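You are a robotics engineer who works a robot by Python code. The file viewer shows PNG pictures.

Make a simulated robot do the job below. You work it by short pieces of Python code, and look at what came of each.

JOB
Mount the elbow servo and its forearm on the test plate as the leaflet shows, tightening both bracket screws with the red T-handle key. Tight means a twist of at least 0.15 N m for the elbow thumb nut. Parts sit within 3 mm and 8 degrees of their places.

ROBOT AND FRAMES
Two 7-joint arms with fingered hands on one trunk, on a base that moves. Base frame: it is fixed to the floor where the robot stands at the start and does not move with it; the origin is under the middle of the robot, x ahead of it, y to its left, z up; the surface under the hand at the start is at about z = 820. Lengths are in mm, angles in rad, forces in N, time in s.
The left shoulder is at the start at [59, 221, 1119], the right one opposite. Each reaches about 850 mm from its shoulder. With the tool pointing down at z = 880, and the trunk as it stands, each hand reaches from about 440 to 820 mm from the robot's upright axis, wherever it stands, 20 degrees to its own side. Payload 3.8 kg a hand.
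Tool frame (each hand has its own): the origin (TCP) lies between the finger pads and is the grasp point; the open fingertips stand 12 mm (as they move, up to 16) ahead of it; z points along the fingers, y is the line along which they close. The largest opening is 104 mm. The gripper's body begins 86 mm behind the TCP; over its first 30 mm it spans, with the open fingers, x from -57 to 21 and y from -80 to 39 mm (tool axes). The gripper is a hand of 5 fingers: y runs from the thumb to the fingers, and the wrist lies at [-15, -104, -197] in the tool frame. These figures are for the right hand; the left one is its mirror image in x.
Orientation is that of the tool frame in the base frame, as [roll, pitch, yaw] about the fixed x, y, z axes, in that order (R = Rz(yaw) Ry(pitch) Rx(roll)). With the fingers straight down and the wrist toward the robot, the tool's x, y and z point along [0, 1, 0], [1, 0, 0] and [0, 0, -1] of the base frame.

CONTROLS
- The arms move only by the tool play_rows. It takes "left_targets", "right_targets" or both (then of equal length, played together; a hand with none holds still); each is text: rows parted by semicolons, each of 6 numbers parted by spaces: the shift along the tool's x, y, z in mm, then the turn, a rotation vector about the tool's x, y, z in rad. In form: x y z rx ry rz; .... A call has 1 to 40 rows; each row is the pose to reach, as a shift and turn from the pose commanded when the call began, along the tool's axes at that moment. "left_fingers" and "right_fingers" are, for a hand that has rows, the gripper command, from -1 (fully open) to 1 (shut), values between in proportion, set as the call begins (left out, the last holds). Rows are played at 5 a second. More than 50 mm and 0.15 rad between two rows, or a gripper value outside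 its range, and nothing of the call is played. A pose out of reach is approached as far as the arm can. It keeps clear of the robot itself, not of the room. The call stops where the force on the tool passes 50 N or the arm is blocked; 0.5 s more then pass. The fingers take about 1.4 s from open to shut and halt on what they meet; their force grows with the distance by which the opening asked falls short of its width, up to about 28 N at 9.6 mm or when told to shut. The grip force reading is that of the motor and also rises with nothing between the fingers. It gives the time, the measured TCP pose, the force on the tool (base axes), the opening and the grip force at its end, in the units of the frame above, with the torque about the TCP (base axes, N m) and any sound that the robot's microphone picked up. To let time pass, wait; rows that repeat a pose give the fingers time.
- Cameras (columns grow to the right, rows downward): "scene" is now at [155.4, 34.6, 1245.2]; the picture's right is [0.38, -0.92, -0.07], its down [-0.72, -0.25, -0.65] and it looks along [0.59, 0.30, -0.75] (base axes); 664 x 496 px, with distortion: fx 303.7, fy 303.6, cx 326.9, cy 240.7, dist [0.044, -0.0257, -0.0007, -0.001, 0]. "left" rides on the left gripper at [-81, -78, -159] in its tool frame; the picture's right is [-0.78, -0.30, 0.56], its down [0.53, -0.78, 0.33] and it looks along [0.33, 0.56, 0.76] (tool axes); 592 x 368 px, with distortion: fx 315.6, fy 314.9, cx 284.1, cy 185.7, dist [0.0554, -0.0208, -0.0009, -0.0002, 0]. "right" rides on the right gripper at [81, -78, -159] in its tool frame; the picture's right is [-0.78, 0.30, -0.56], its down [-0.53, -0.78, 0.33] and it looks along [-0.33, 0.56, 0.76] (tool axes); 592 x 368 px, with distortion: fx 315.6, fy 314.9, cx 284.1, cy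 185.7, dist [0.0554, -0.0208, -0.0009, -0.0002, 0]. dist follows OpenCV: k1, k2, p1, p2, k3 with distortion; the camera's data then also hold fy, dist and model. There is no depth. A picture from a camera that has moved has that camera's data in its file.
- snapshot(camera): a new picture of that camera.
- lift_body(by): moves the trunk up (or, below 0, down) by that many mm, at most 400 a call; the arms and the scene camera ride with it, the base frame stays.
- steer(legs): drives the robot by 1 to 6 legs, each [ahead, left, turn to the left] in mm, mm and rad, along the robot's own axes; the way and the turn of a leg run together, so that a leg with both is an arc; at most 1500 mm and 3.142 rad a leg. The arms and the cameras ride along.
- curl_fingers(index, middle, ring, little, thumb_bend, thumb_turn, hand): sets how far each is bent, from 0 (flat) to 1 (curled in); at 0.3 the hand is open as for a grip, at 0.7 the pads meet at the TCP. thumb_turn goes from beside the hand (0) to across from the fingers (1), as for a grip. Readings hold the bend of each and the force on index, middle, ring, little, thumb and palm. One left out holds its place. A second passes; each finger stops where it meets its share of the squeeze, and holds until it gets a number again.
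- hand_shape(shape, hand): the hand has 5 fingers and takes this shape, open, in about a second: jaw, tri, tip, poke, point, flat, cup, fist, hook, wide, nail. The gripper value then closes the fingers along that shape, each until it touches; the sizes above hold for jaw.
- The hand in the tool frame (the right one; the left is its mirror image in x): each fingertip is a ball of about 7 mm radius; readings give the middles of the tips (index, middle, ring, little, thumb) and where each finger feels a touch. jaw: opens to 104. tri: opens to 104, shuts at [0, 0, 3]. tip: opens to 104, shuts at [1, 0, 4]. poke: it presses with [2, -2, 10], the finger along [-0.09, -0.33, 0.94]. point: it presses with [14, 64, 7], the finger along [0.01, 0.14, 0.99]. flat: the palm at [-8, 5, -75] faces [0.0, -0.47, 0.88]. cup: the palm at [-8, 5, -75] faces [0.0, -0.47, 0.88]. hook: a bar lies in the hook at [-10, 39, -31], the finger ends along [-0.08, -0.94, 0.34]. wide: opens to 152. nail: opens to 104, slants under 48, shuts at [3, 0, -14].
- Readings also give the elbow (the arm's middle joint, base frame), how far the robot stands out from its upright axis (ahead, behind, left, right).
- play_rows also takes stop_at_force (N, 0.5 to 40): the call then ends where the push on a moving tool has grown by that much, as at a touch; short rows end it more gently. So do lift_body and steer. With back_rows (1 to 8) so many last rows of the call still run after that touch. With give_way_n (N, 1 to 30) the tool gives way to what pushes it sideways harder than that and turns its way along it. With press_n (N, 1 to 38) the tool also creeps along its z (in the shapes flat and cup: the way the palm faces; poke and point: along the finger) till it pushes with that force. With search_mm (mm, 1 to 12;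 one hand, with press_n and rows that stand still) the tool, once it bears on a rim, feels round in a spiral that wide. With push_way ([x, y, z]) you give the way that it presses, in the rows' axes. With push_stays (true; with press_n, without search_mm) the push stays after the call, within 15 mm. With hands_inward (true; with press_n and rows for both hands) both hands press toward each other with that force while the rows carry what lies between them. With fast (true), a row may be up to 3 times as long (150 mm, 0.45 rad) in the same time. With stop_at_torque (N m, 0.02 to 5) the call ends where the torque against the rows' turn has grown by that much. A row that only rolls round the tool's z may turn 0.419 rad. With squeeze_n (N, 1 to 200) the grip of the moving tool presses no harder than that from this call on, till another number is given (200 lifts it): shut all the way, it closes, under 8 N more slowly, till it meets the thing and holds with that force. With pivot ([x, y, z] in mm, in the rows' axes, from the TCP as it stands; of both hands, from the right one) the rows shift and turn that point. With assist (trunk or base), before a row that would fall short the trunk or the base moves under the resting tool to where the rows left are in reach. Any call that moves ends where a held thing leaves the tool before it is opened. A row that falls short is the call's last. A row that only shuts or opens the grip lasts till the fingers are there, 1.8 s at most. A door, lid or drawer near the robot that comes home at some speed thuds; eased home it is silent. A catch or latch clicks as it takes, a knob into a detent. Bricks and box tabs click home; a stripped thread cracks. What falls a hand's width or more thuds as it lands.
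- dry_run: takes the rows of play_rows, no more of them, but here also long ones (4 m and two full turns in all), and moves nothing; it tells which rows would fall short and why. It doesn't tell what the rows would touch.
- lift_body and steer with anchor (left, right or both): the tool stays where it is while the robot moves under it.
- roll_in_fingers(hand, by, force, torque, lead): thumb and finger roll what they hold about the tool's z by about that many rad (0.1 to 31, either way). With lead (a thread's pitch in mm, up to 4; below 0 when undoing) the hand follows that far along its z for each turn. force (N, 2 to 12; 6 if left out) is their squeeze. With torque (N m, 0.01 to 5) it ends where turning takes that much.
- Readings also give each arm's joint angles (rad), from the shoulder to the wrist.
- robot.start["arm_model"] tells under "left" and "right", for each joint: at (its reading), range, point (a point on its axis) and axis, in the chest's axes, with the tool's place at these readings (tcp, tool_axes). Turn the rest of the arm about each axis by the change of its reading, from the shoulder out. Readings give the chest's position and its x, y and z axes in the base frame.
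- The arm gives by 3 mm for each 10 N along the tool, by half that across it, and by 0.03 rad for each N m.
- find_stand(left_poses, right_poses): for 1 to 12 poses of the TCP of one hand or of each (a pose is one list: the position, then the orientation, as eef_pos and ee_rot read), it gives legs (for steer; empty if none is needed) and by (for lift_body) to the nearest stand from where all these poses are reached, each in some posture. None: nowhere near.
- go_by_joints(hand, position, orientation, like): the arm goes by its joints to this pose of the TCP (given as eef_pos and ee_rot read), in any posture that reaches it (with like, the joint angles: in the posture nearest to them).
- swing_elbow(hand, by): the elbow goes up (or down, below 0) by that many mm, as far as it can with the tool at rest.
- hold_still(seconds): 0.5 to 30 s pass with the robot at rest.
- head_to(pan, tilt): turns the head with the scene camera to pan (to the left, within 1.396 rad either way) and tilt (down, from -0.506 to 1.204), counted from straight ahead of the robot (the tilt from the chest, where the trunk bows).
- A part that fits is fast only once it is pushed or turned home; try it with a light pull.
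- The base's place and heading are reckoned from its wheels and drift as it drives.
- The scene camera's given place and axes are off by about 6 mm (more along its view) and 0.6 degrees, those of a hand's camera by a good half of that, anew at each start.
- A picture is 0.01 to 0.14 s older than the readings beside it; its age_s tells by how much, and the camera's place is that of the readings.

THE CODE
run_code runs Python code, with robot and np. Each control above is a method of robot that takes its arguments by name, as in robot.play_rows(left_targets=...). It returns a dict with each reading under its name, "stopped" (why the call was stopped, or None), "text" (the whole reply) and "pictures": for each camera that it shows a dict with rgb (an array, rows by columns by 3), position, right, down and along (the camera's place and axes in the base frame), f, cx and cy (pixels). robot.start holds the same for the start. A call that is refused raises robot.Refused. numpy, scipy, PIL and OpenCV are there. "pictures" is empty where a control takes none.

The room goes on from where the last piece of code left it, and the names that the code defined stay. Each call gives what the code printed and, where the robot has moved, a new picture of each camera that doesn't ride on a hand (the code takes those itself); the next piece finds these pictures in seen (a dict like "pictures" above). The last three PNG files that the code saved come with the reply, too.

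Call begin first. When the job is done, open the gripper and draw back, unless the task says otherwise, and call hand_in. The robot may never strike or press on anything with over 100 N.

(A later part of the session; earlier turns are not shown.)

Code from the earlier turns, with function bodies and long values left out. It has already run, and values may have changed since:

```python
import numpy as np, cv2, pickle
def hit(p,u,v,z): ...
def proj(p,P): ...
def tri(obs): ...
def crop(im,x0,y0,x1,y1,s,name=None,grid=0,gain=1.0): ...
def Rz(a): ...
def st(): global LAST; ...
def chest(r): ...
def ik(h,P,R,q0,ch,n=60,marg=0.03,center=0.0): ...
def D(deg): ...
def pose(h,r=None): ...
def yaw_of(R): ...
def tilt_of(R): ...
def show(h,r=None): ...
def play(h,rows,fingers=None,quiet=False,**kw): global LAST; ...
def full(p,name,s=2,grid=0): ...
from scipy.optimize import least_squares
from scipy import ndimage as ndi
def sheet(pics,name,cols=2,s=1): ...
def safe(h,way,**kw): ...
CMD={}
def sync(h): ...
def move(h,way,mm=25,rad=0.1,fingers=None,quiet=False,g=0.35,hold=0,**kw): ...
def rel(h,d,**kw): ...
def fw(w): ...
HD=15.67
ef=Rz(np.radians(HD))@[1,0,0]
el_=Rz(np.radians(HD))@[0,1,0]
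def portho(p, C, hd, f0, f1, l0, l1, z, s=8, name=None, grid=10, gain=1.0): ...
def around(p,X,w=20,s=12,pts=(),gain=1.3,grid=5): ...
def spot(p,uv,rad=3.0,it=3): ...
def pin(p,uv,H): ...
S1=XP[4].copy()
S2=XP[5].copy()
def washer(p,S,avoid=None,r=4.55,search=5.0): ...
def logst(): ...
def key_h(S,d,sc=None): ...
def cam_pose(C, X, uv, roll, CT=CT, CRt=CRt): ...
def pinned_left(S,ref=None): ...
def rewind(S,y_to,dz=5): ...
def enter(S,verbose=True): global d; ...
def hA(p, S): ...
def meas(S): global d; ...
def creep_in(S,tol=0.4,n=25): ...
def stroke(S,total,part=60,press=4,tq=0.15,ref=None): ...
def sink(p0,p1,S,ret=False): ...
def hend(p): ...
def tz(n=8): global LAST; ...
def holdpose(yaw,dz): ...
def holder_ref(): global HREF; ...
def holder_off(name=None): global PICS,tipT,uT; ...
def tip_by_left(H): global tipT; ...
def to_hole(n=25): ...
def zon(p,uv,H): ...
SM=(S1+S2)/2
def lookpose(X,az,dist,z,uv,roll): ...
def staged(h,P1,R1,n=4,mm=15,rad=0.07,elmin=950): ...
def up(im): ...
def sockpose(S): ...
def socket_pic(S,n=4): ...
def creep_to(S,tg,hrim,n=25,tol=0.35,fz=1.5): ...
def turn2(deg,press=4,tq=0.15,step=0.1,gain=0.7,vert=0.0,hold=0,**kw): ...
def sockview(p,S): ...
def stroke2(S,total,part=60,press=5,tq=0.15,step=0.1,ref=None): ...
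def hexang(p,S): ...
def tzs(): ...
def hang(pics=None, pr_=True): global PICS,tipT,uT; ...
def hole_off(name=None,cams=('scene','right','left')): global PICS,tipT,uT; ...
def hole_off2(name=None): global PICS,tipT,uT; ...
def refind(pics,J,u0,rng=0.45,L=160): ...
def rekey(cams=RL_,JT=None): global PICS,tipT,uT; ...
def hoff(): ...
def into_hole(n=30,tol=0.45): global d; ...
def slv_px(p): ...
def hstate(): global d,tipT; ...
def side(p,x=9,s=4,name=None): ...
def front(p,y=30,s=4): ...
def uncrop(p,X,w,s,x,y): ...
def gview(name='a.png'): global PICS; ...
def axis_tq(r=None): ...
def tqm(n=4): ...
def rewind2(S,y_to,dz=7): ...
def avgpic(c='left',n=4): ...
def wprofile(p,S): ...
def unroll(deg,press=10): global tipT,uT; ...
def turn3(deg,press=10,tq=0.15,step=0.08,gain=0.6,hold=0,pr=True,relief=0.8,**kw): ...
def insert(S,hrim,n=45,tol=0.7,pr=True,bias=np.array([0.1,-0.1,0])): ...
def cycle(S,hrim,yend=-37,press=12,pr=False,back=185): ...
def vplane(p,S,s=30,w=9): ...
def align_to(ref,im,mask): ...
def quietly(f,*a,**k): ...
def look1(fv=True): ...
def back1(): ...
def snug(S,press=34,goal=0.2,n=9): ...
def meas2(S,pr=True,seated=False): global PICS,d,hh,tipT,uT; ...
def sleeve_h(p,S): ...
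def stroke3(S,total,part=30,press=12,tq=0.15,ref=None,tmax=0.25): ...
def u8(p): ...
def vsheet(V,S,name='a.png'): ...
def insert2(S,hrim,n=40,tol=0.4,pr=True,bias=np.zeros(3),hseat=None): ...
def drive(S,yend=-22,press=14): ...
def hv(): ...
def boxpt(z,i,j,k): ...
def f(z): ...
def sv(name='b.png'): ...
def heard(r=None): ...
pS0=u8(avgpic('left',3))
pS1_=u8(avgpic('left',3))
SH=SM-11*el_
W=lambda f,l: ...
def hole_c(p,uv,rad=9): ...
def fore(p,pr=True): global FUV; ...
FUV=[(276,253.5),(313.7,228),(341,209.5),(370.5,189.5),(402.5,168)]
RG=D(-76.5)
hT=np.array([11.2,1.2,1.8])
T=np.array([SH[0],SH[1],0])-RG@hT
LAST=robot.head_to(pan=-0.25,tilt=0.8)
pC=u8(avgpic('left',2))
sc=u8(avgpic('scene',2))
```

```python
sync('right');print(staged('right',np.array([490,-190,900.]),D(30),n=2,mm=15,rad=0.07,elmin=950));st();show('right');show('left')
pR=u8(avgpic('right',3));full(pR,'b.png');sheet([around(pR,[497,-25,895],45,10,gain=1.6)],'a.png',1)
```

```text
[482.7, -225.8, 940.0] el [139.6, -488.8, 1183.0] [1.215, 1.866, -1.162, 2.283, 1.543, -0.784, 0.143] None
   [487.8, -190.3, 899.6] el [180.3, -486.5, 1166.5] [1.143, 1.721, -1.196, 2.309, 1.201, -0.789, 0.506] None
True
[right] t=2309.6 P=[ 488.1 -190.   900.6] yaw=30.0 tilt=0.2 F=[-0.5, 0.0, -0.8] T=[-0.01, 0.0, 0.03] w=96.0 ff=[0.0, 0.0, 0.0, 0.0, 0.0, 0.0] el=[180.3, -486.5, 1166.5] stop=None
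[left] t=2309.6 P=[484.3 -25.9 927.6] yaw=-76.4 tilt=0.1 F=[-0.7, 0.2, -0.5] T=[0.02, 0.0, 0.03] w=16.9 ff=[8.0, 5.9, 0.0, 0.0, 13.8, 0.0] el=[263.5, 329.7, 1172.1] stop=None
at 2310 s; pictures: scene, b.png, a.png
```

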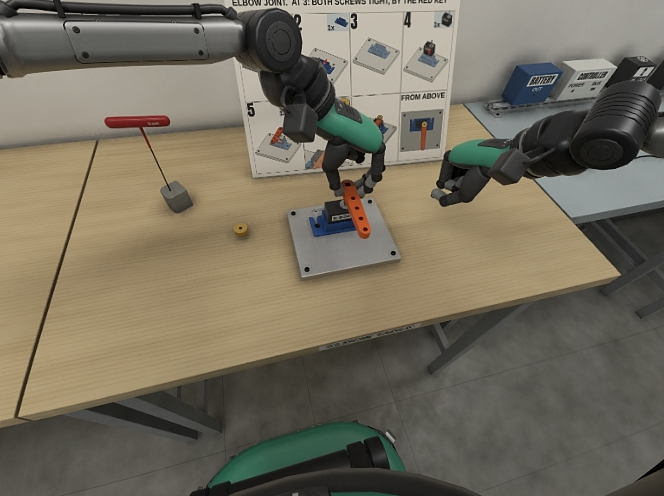

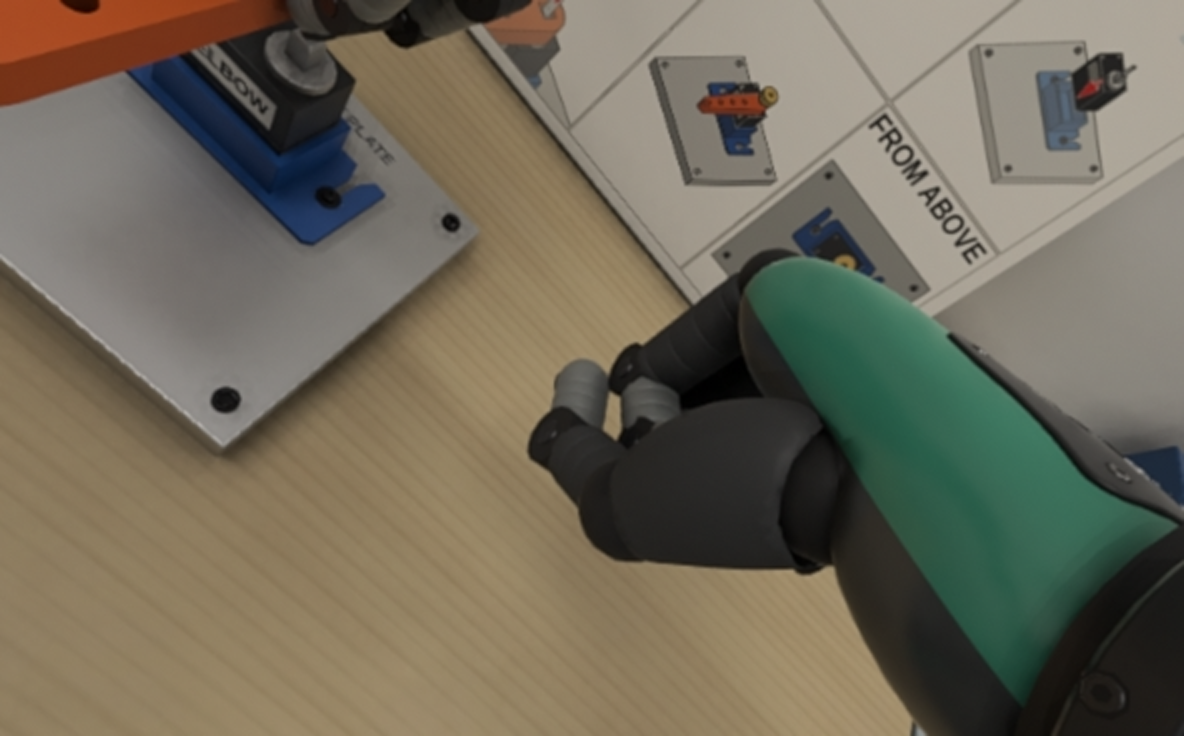

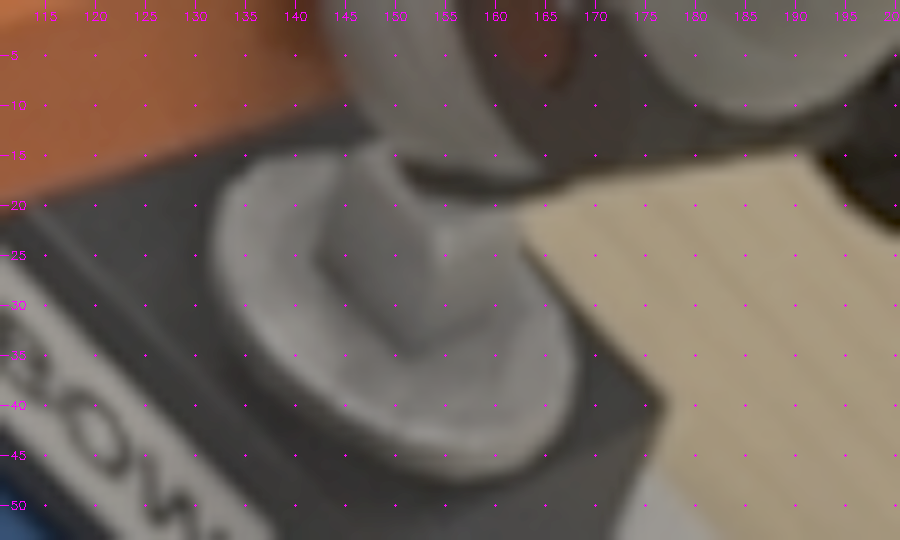

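```python
CTr=np.array([81,-78,-159.]);CRr=np.array([[-0.78,0.30,-0.56],[-0.53,-0.78,0.33],[-0.33,0.56,0.76]]).T;U,_,Vt=np.linalg.svd(CRr);CRr=U@Vt
CH=chest(LAST);qR=np.array(LAST['right_joint angles']);Pl,Rl=pose('left')
Lbox=np.array([Pl+Rl@np.array([x,y,z])+[0,0,dz] for x in(-100,-24,17,58) for y in(-68,-30,0,35,74) for z in(-129,-90,-45,0,11) for dz in (0,-40) if x>-50 or (abs(y)<10 and z>-10)]+[Pl+Rl@np.array([-81,-78,-159])+[0,0,dz] for dz in (0,-40)])
X=np.array([497,-25,905.]);res=[]
for az in (20,28):
  for el in (35,45):
    for dist in (210,240):
      C=X+dist*(np.cos(np.radians(el))*(-np.cos(np.radians(az))*ef-np.sin(np.radians(az))*el_)+np.array([0,0,np.sin(np.radians(el))]))
      for uv in [(60,60),(50,150),(130,55)]:
        for roll in range(-180,180,15):
            P,R=cam_pose(C,X,uv,roll,CTr,CRr)
            box=np.array([P+R@np.array([x,y,z]) for x in(-58,-15,28) for y in(-52,0,41) for z in(-129,-70,-12)]+[P+R@np.array([-15,-104,-197.]),C])
            clr=np.min(np.linalg.norm(box[:,None]-Lbox[None],axis=2));zmin=box[:,2].min()
            if clr<65 or zmin<862 or tilt_of(R)>45: continue
            q,e,elb=ik('right',P,R,qR,CH)
            if e<1: res.append((round(dist+np.abs(q-qR).max()*30+tilt_of(R)),az,el,dist,uv,roll,P.round(),round(yaw_of(R)),round(tilt_of(R)),round(clr),round(zmin),q.round(2),R))
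res.sort(key=lambda r:r[0])
for r in res[:10]: print(r[:-1])
```

```text
at 2310 s; pictures: none, as the robot has not moved
```

```python
res=[];cnt=[0,0,0]
for az in (22,32,42):
  for el in (30,40,50):
    for dist in (210,250,290):
      C=X+dist*(np.cos(np.radians(el))*(-np.cos(np.radians(az))*ef-np.sin(np.radians(az))*el_)+np.array([0,0,np.sin(np.radians(el))]))
      for uv in [(50,50),(45,150),(130,45),(50,280)]:
        for roll in range(-180,180,15):
            P,R=cam_pose(C,X,uv,roll,CTr,CRr)
            if tilt_of(R)>50: continue
            box=np.array([P+R@np.array([x,y,z]) for x in(-58,-15,28) for y in(-52,0,41) for z in(-129,-70,-12)]+[P+R@np.array([-15,-104,-197.]),C])
            clr=np.min(np.linalg.norm(box[:,None]-Lbox[None],axis=2));zmin=box[:,2].min();cnt[0]+=1
            if clr<50 or zmin<850: continue
            cnt[1]+=1;q,e,elb=ik('right',P,R,qR,CH)
            if e<1: res.append((round(dist+np.abs(q-qR).max()*30+tilt_of(R)+az),az,el,dist,uv,roll,P.round(),round(yaw_of(R)),round(tilt_of(R)),round(clr),round(zmin),q.round(2),R))
res.sort(key=lambda r:r[0]);print(cnt)
for r in res[:12]: print(r[:-1])
```

```text
[1116, 352, 0]
(255, 22, 50, 210, (50, 50), -105, array([ 479., -183.,  910.]), 4, 2, 52, 920, array([ 1.16,  1.66, -1.19,  2.47,  0.82, -1.13,  1.22]))
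(257, 32, 50, 210, (50, 50), -105, array([ 507., -184.,  910.]), 14, 2, 56, 920, array([ 1.16,  1.64, -1.18,  2.34,  0.94, -0.97,  0.95]))
(258, 42, 50, 210, (50, 50), -105, array([ 534., -180.,  910.]), 24, 2, 54, 920, array([ 1.16,  1.58, -1.16,  2.2 ,  1.1 , -0.87,  0.64]))
(271, 32, 50, 210, (50, 50), -90, array([ 474., -182.,  893.]), 3, 8, 53, 894, array([ 1.15,  1.68, -1.21,  2.39,  0.98, -1.  ,  1.19]))
(271, 42, 40, 210, (50, 50), -105, array([ 535., -179.,  891.]), 23, 12, 55, 888, array([ 1.12,  1.67, -1.27,  2.22,  0.96, -0.56,  0.77]))
(271, 42, 50, 210, (50, 50), -90, array([ 502., -184.,  893.]), 13, 8, 58, 894, array([ 1.15,  1.63, -1.19,  2.26,  1.14, -0.91,  0.88]))
(273, 32, 40, 210, (50, 50), -105, array([ 507., -183.,  891.]), 13, 12, 58, 888, array([ 1.13,  1.74, -1.32,  2.38,  0.67, -0.69,  1.17]))
(281, 42, 40, 210, (50, 50), -90, array([ 504., -180.,  870.]), 13, 15, 57, 865, array([ 1.1 ,  1.71, -1.31,  2.26,  1.  , -0.59,  0.98]))
(283, 32, 40, 210, (50, 50), -90, array([ 477., -179.,  870.]), 3, 15, 52, 865, array([ 1.12,  1.76, -1.36,  2.41,  0.71, -0.72,  1.38]))
(287, 32, 50, 210, (50, 50), -75, array([ 441., -172.,  880.]), -8, 18, 52, 870, array([ 1.14,  1.71, -1.25,  2.45,  1.03, -1.03,  1.43]))
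(288, 42, 50, 210, (50, 50), -75, array([ 468., -180.,  880.]), 2, 18, 53, 870, array([ 1.14,  1.68, -1.22,  2.31,  1.18, -0.95,  1.11]))
(293, 42, 30, 210, (50, 50), -105, array([ 537., -175.,  872.]), 22, 22, 57, 856, array([ 1.17,  1.7 , -1.48,  2.2 ,  0.56, -0.29,  1.13]))
at 2310 s; pictures: none, as the robot has not moved
```

```python
RV=(res[1][6].astype(float),res[1][-1])
print(staged('right',RV[0],RV[1],n=1,mm=10,rad=0.05,elmin=950));st();show('right');show('left')
pR=u8(avgpic('right',3));pL=u8(avgpic('left',3));full(pR,'b.png');sheet([crop(pR,0,0,120,110,8,gain=1.7,grid=5),crop(pL,255,210,375,320,8,gain=1.7,grid=5)],'a.png',2)
```

```text
[507.9, -183.6, 910.6] el [199.6, -478.7, 1149.9] [1.154, 1.639, -1.168, 2.34, 0.942, -0.972, 0.949] None
True
[right] t=2311.8 P=[ 507.6 -183.5  910.2] yaw=13.9 tilt=2.2 F=[0.7, 0.4, -0.4] T=[-0.03, -0.01, 0.02] w=96.0 ff=[0.0, 0.0, 0.0, 0.0, 0.1, 0.0] el=[198.3, -478.8, 1153.7] stop=None
[left] t=2311.8 P=[484.4 -25.9 927.6] yaw=-76.4 tilt=0.1 F=[0.3, 0.3, 0.2] T=[0.0, -0.05, 0.0] w=16.3 ff=[8.0, 6.5, 0.1, 0.0, 14.3, 0.0] el=[263.5, 329.7, 1172.1] stop=None
at 2312 s; pictures: scene, b.png, a.png
```

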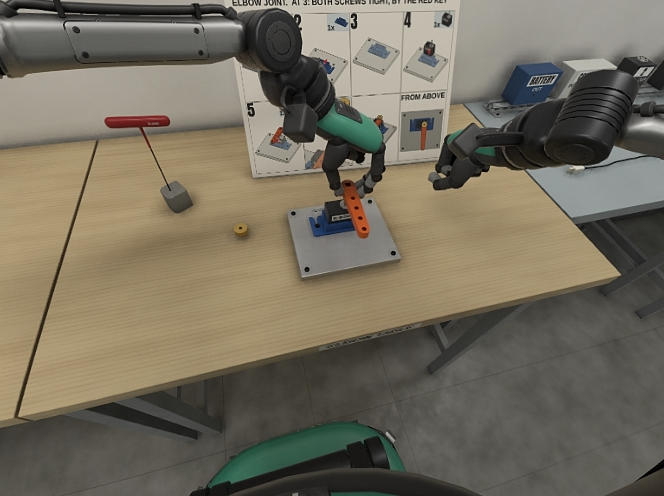

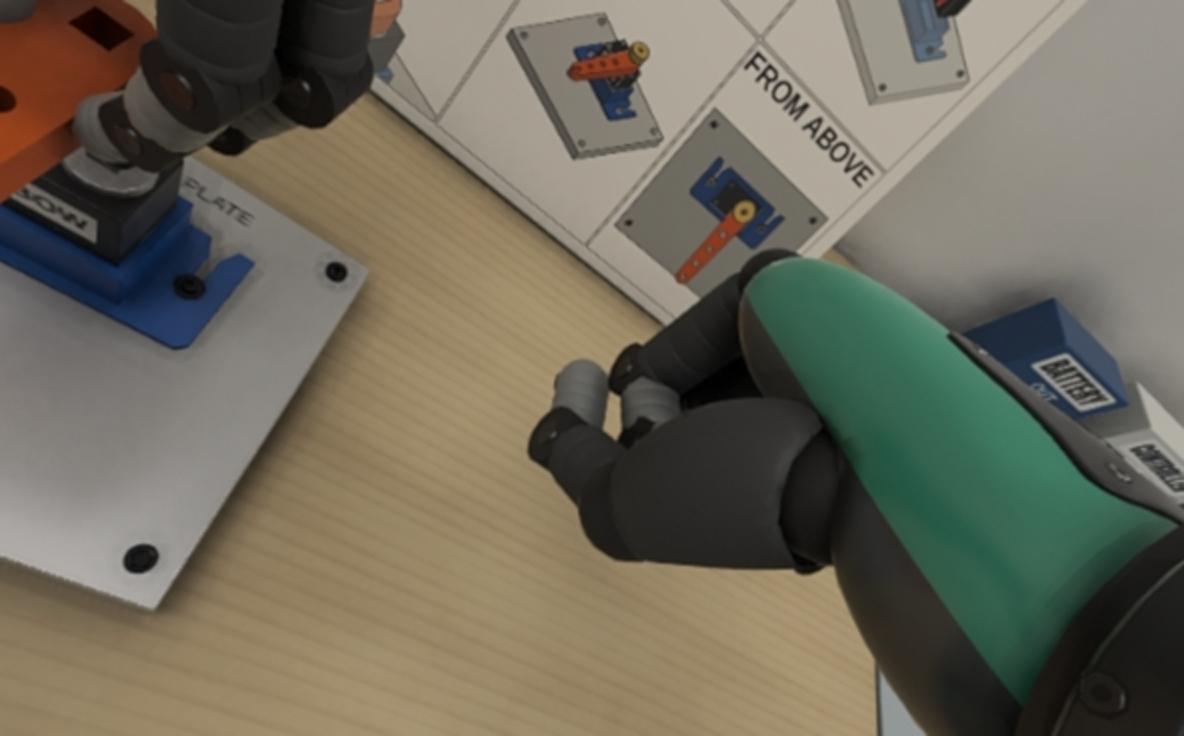

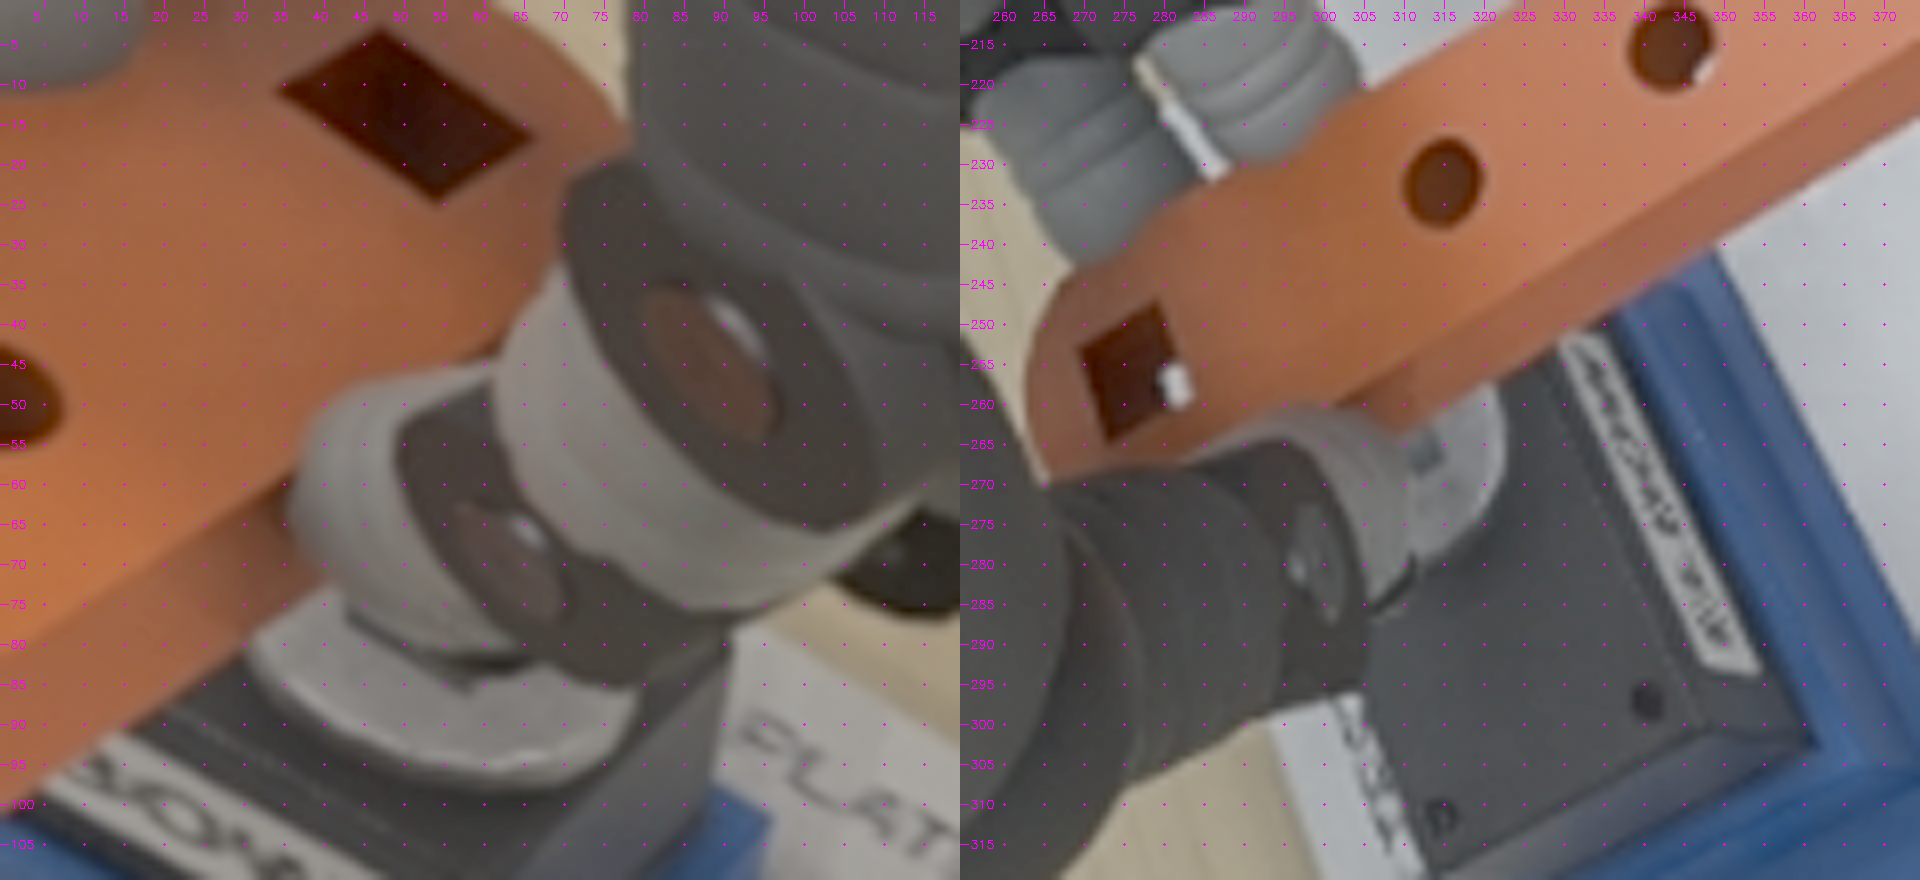

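```python
A=SM-10.4*el_;A[2]=880.6
def PW(f,l,z): return np.r_[(SM+f*ef+l*el_)[:2],z]
DOT=PW(-11,18.6,876.8)
def pins(n=2):
    pR=u8(avgpic('right',n));pL=u8(avgpic('left',n))
    c,nw=washer(pR,S2);qR=pin(pR,c,S2)
    uv=proj(pL,DOT)[0];g=ndi.gaussian_filter(pL['rgb'].astype(float).mean(2),1.0);lap=g-ndi.gaussian_filter(g,3.5)
    x0,y0=int(uv[0])-4,int(uv[1])-4;w=lap[y0:y0+9,x0:x0+9];j,i=np.unravel_index(np.argmin(w),w.shape)
    qL=pin(pL,spot(pL,(x0+i,y0+j),rad=3),DOT);return qR,qL
def model_pts():
    a=np.radians(np.arange(0,360,20));M=[A+11*np.array([np.cos(t),np.sin(t),0]) for t in a]
    M+=[PW(f,l,876.8) for f in(-14.7,14.7) for l in(-22.7,22.7)]+[PW(f,-10.4+l,880.6) for f in(-4,4) for l in(-4,4)]+[np.r_[A[:2],905.3],PW(11,18.6,876.8),S1,S2];return M
qR_,qL_=pins()
def ov(q,x0,y0,x1,y1,s,pts,gain=1.6):
    c=crop(q,x0,y0,x1,y1,s,gain=gain)
    for u,v in proj(q,pts): cv2.circle(c,(int((u-x0+0.5)*s),int((v-y0+0.5)*s)),2,(0,255,0),-1)
    return c
sheet([ov(qR_,0,40,130,170,7,model_pts()),ov(qL_,265,220,395,350,7,model_pts())],'a.png',2)
cR=[(33.8,10.7),(47,2.6),(66.3,16.5),(54,25.2)];cL=[(283.8,259.3),(273,264.9),(269,252.8),(279.3,246.9)]
Xs=[tri([(qR_,*a),(qL_,*b)]) for a,b in zip(cR,cL)]
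for X_,e in Xs: print(((X_-A)@np.array([ef,el_]).T).round(2),X_[2].round(1),e)
```

```text
[-5.76  6.  ] 926.4 [0.75, 0.75]
[2.18 5.54] 926.8 [0.53, 0.53]
[ 1.91 -2.82] 926.9 [0.38, 0.38]
[-6.13 -2.5 ] 926.6 [0.5, 0.5]
at 2312 s; pictures: a.png
```

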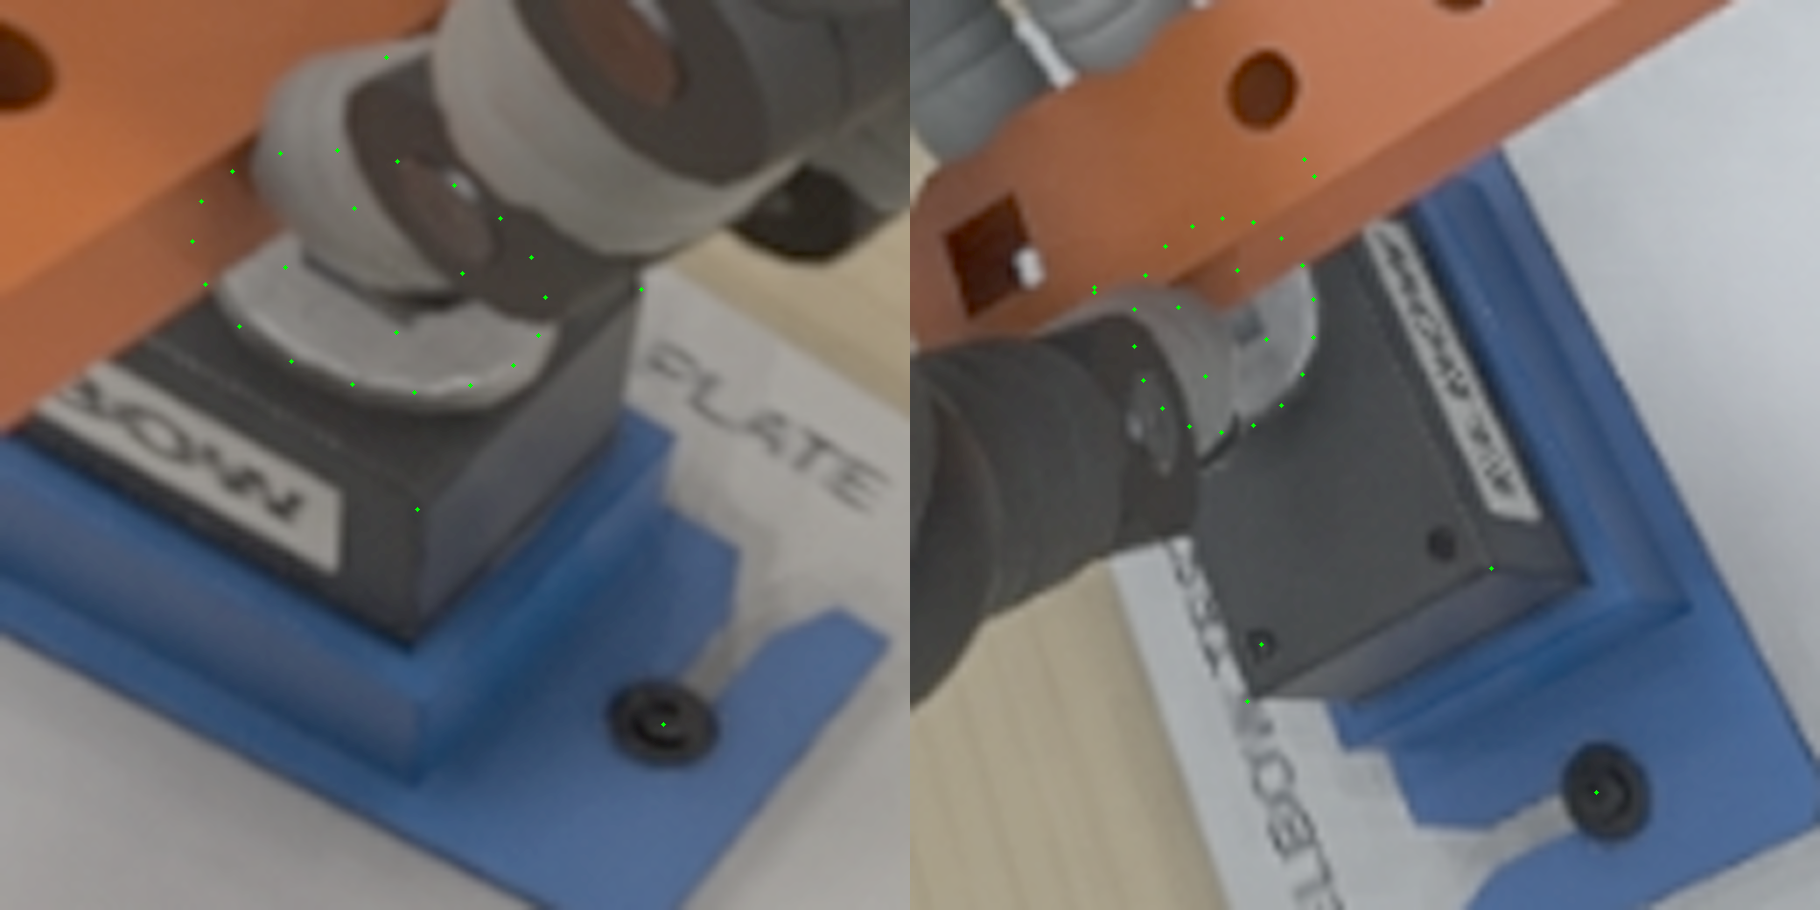

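```python
qL1=pin(qL_,washer(qL_,S1)[0],S1);qS0=pin(pS0,washer(pS0,S1)[0],S1);qS1=pin(pS1_,washer(pS1_,S1)[0],S1)
ob=[(qL1,(-11,18.6),(340.3,297.1)),(qL1,(11,18.6),(314.5,311.7)),(qL1,(-14.7,22.7),(347.8,300.8)),(qR_,(-14.7,-22.7),(60.3,111)),(qR_,(14.7,-22.7),(91,79.5))]
s=least_squares(lambda z:np.concatenate([proj(q,PW(f+z[0],l+z[1],z[2]))[0]-uv for q,(f,l),uv in ob]),[0,0,877]);print(s.x,s.fun.round(1));sx=s.x
ims=[portho(q,SM,HD,-18,18,-30,8,sx[2]+3.6,s=14,gain=1.6,grid=5) for q in (qS0,qS1,qR_,qL1)]
sheet(ims,'a.png',2)
Xs=[tri([(qR_,*a),(qL1,*b)]) for a,b in zip(cR,cL)]
for X_,e in Xs: print(((X_-SM)@np.array([ef,el_]).T).round(2),X_[2].round(1),e)
```

```text
[  0.367  -0.096 878.064] [ 0.3  0.2  0.3 -0.1  0.1 -0.1 -0.4 -0.2  1.  -0.2]
[-5.44 -4.56] 926.8 [0.25, 0.25]
[ 2.5  -5.02] 927.2 [0.04, 0.04]
[  2.23 -13.36] 927.3 [0.11, 0.11]
[ -5.8  -13.05] 926.9 [0.01, 0.01]
at 2312 s; pictures: a.png
```

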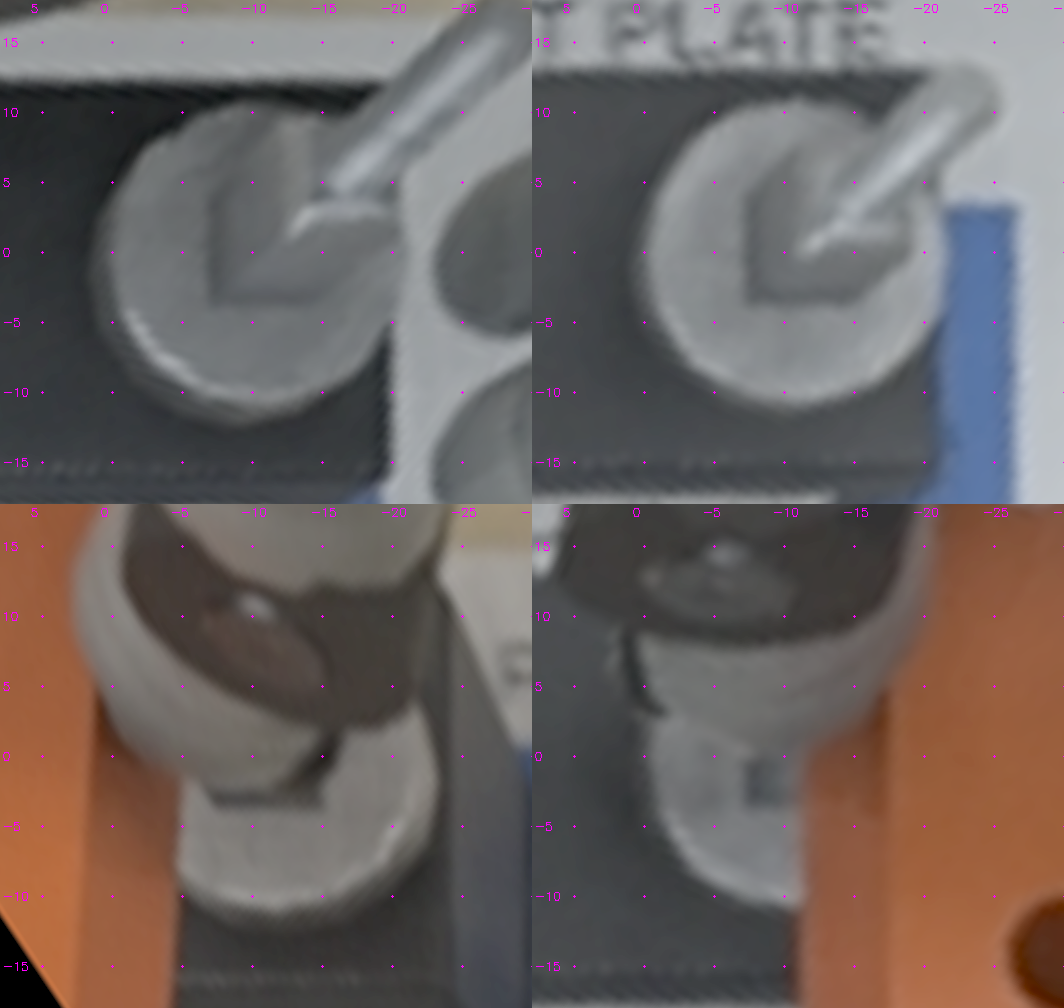

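```python
A=PW(0.3,-11.05,881.7)
def sq_c(p,X,z=None):
    im=portho(p,np.r_[X[:2],0],HD,-7,7,-7,7,X[2],s=12,gain=1.0,grid=0).astype(float)
    ring=np.zeros(im.shape[:2],bool);ring[6:14]=ring[-14:-6]=True;ring[:,6:14]=ring[:,-14:-6]=True
    bg=np.median(im[ring],0);dark=(bg[0]-im[...,0])/bg[0];o=(im[...,0]-im[...,2])/(im.sum(2)+1);ob=(bg[0]-bg[2])/bg.sum()
    lo=np.percentile(dark[50:-50,50:-50],80);m=(dark>lo*0.5)|(o<ob*0.5);m=ndi.binary_closing(m,iterations=6)
    lab,n=ndi.label(m);k=lab==np.bincount(lab[55:-55,55:-55].ravel(),minlength=2)[1:].argmax()+1
    cs,_=cv2.findContours(k.astype(np.uint8),cv2.RETR_EXTERNAL,cv2.CHAIN_APPROX_NONE);(cx,cy),(w,h),a=cv2.minAreaRect(max(cs,key=len))
    Y=X+ef*(7-(cy+0.5)/12)+el_*(7-(cx+0.5)/12);v=im.astype(np.uint8).copy();cv2.polylines(v,[cv2.boxPoints(((cx,cy),(w,h),a)).astype(int)],True,(0,255,0),1)
    return proj(p,Y)[0],(round(w/12,1),round(h/12,1)),v
hT=Rl.T@(PW(-1.63,-9,927.05)-pose('left')[0]);print(hT)
def fmeas(show_=True):
    global hT,qR_,qL1,qSc
    st();P,R=pose('left');pR=u8(avgpic('right',2));pL=u8(avgpic('left',2));pS=u8(avgpic('scene',2))
    qR_=pin(pR,washer(pR,S2)[0],S2);qL1=pin(pL,washer(pL,S1)[0],S1);qSc=pin(pS,washer(pS,S1)[0],S1)
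    X=P+R@hT
    for it in range(2):
        a=sq_c(qR_,X);b=sq_c(qL1,X);X,e=tri([(qR_,*a[0]),(qL1,*b[0])])
    hT=R.T@(X-P);fore(pL,False);dv=-ef
    uvS=hole_c(qSc,proj(qSc,hit(qL1,*FUV[-1],X[2]-1.0))[0],rad=5);E,e2=tri([(qSc,*uvS),(qL1,*FUV[-1])])
    ang=np.degrees(np.arctan2((E-X)@-el_,(E-X)@-ef));dd=X-A
    print(f"t={LAST['time_s']} off f={dd@ef:.2f} l={dd@el_:.2f} top={X[2]:.1f} e={e} sizes {a[1]} {b[1]} ang={ang:.2f} tipdz={E[2]-X[2]:.1f} len={np.linalg.norm(E-X):.1f} F={LAST['left_mean force']} ff={LAST['left_finger forces'][:5]}")
    if show_: sheet([up(a[2],2) if False else cv2.resize(a[2],None,fx=2.5,fy=2.5),cv2.resize(b[2],None,fx=2.5,fy=2.5),around(qR_,X,30,7,gain=1.6,grid=0),around(qL1,X,30,7,gain=1.6,grid=0)],'a.png',4)
    return X,ang
X,ang=fmeas()
```

```text
[10.757  0.127  0.55 ]
t=2312.3 off f=-1.66 l=2.45 top=926.9 e=[0.14, 0.14] sizes (8.2, 8.3) (8.9, 8.9) ang=-0.60 tipdz=0.8 len=90.3 F=[-0.06, 0.2, -0.28] ff=[7.3, 5.3, 0.0, 0.0, 12.5]
at 2312 s; pictures: scene, a.png
```

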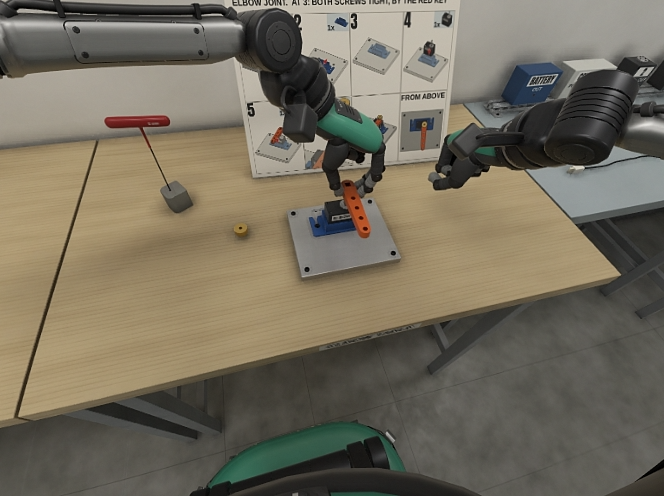

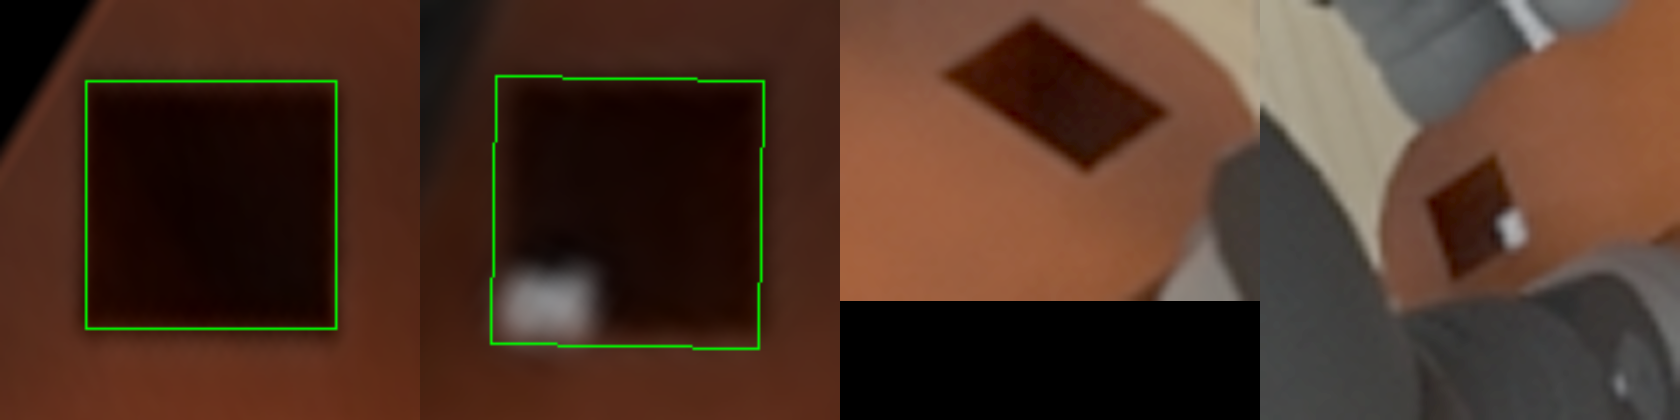

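```python
def fcorr(X,ang,dz,g=1.0,ga=0.0,**kw):
    P,R=CMD['left'];Rn=Rz(np.radians(-ang*ga))@R;dd=(A-X)*g;dd[2]=dz
    return move('left',[(P+R@hT-Rn@hT+dd,Rn)],mm=kw.pop('mm',1.5),rad=0.02,g=0,quiet=True,**kw)
sync('left');fcorr(X,ang,-6,g=0.85,ga=1.0);X,ang=fmeas()
if np.linalg.norm((X-A)[:2])>0.7: fcorr(X,ang,-1,g=0.6);X,ang=fmeas()
```

```text
t=2314.3 off f=0.42 l=0.44 top=921.2 e=[0.19, 0.19] sizes (8.0, 8.3) (8.8, 8.9) ang=0.22 tipdz=1.9 len=90.0 F=[0.2, 0.35, 0.45] ff=[7.4, 6.0, 0.0, 0.0, 13.3]
at 2314 s; pictures: scene, a.png
```

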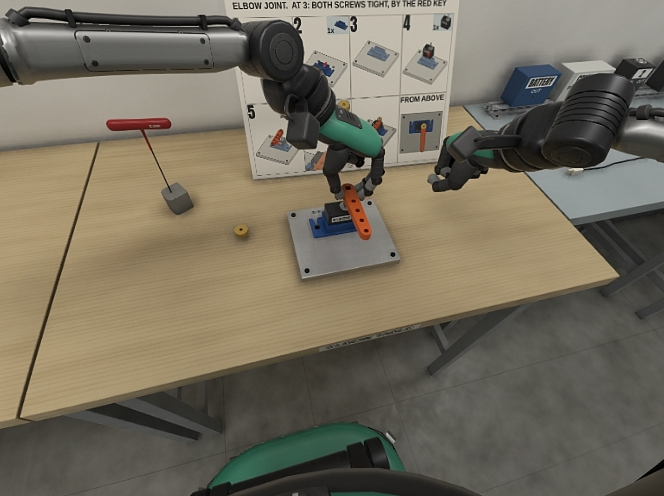

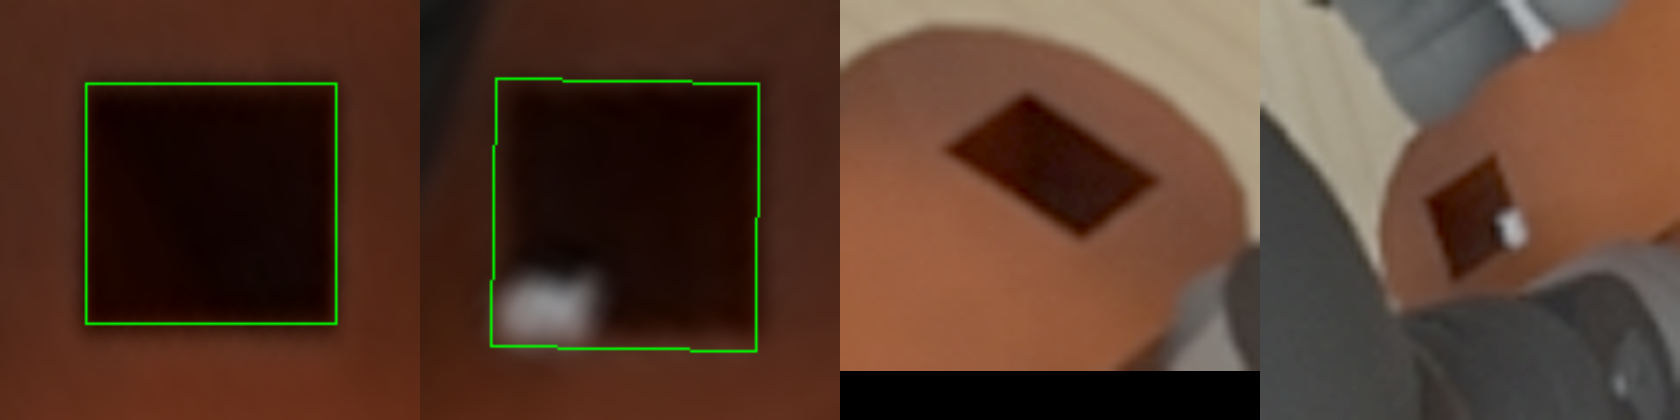

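```python
r=fcorr(X,ang,-11,g=0.4,stop_at_force=2);print(r['stopped']);X,ang=fmeas()
if not r['stopped']:
    r=fcorr(X,ang,-(X[2]-903.5),g=0.5,stop_at_force=2);print(r['stopped']);X,ang=fmeas()
```

```text
None
t=2316.7 off f=1.10 l=0.21 top=909.7 e=[0.19, 0.19] sizes (8.0, 8.3) (8.3, 8.6) ang=0.25 tipdz=0.6 len=89.6 F=[0.2, 0.34, -0.54] ff=[7.2, 6.8, 0.0, 0.0, 14.0]
None
t=2318.7 off f=1.91 l=0.59 top=901.4 e=[0.39, 0.39] sizes (9.3, 9.3) (11.3, 12.2) ang=0.46 tipdz=3.0 len=92.1 F=[-0.08, 0.06, -0.28] ff=[7.1, 6.7, 0.0, 0.1, 13.9]
at 2319 s; pictures: scene, a.png
```

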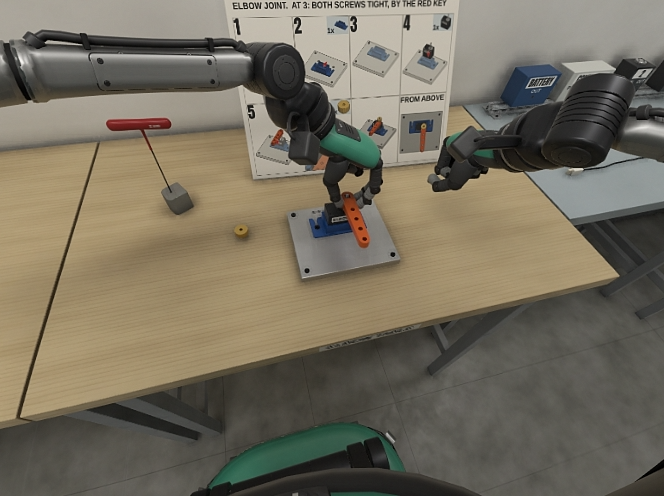

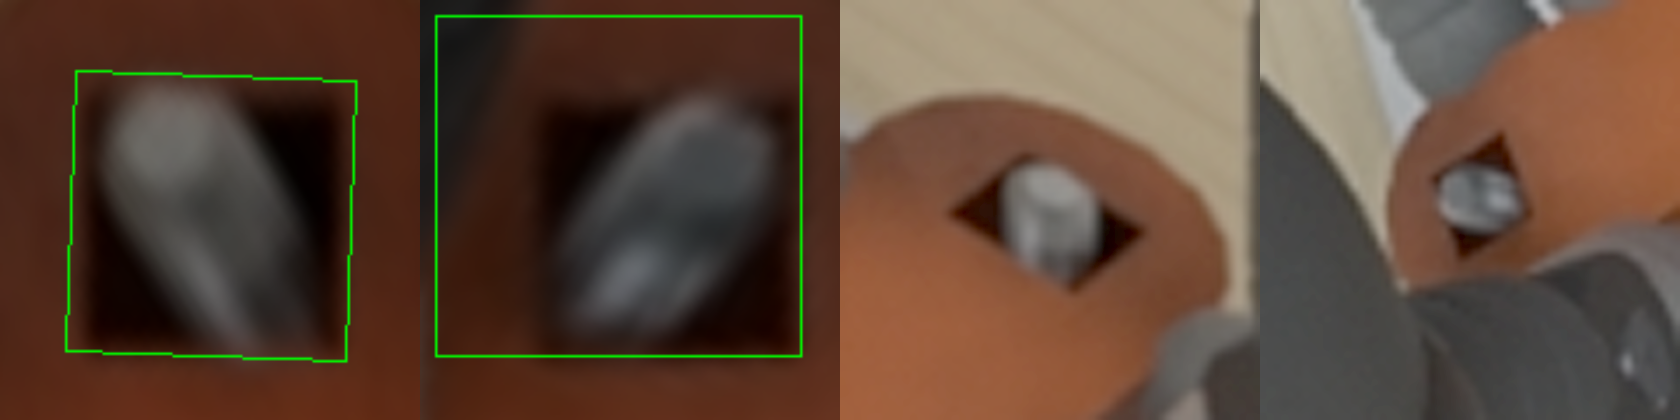

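```python
z0=pose('left')[0][2];r=rel('left',[0,0,-15],mm=1.0,g=0,quiet=True,stop_at_force=3);print(r['stopped'],heard(r));st();show('left');print(z0-pose('left')[0][2],LAST['left_mean force'])
def flook():
    global pR,pL,sc
    pR=u8(avgpic('right',2));pL=u8(avgpic('left',2));sc=u8(avgpic('scene',2));X=np.r_[A[:2],888]
    sheet([around(pR,X,50,6,gain=1.6,grid=0),around(pL,X,50,6,gain=1.6,grid=0),around(sc,X,43,7,gain=1.4,grid=0)],'a.png',3)
flook()
```

```text
stopped in row 15 (left hand): the force on the tool changed by as much as was asked; the commanded pose now lies on the row's line, as far along as the tool got []
[left] t=2322.7 P=[487.8 -29.  893.7] yaw=-76.0 tilt=0.1 F=[-0.5, 0.0, 1.0] T=[0.0, 0.02, 0.04] w=17.3 ff=[6.8, 7.1, 0.0, 0.1, 14.0, 0.1] el=[267.7, 321.9, 1158.0] stop=None
10.199999999999932 [-0.17, -0.11, 1.6]
at 2323 s; pictures: scene, a.png
```

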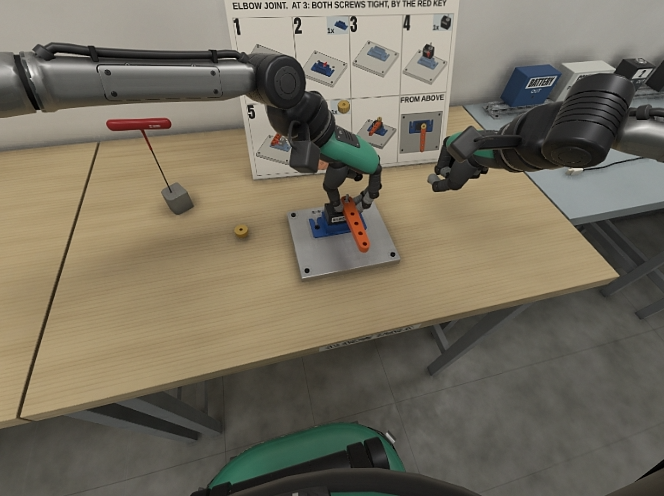

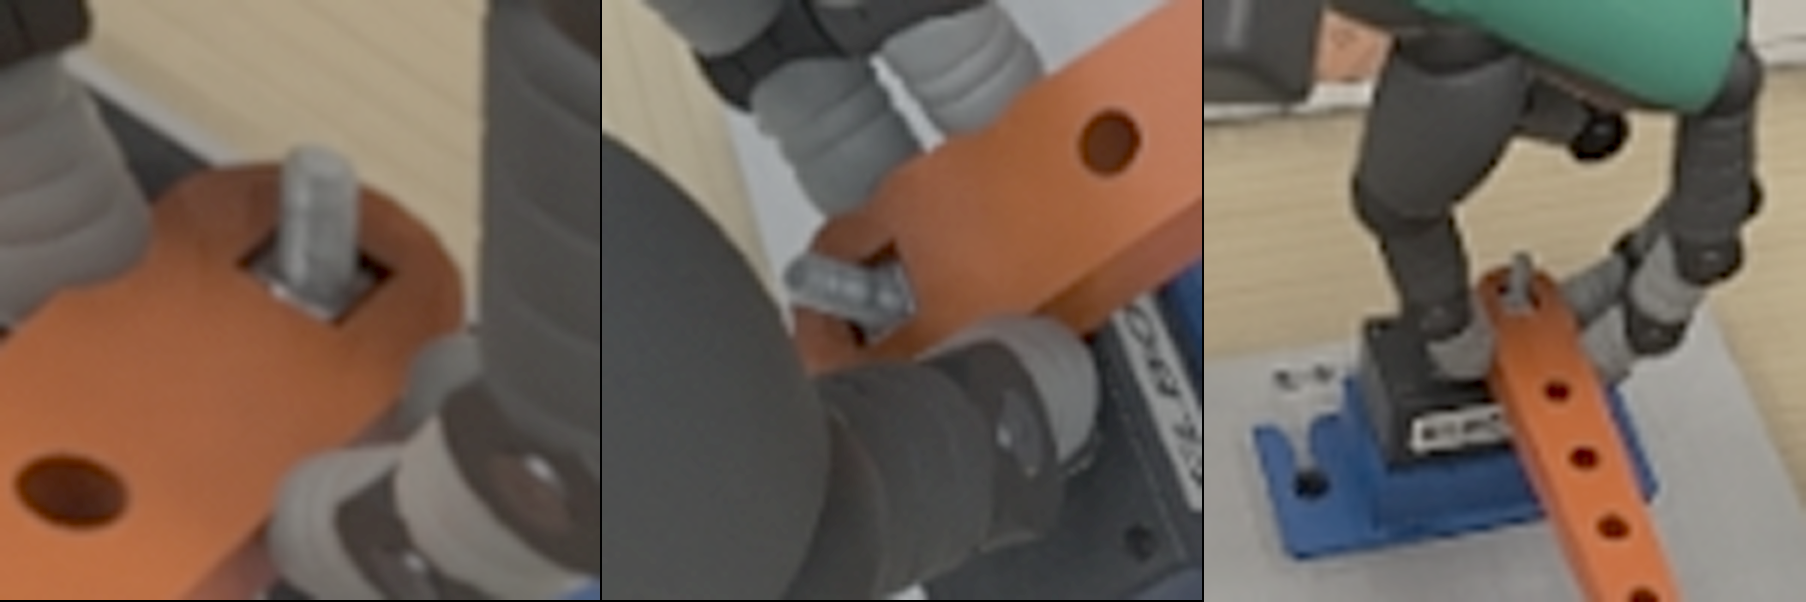

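```python
sync('left');z0=pose('left')[0][2];r=rel('left',[0,0,-6],mm=0.6,g=0,quiet=True,stop_at_force=6);print(r['stopped'],heard(r));st();show('left');print(z0-pose('left')[0][2],LAST['left_mean force'],heard(),LAST['left_touch'])
flook()
```

```text
stopped in row 8 (left hand): the force on the tool changed by as much as was asked; the commanded pose now lies on the row's line, as far along as the tool got []
[left] t=2325.3 P=[487.6 -29.  893.6] yaw=-76.0 tilt=0.1 F=[-1.1, 0.5, 3.4] T=[0.0, -0.04, 0.04] w=16.6 ff=[6.4, 5.6, 0.0, 0.0, 12.9, 0.0] el=[266.1, 319.3, 1155.9] stop=None
0.10000000000002274 [-0.69, 0.82, 2.39] [] [[-7.8, 9.9, 2.6], [8.8, 10.5, 3.1], None, None, [1.7, -10.3, 3.1]]
at 2325 s; pictures: scene, a.png
```

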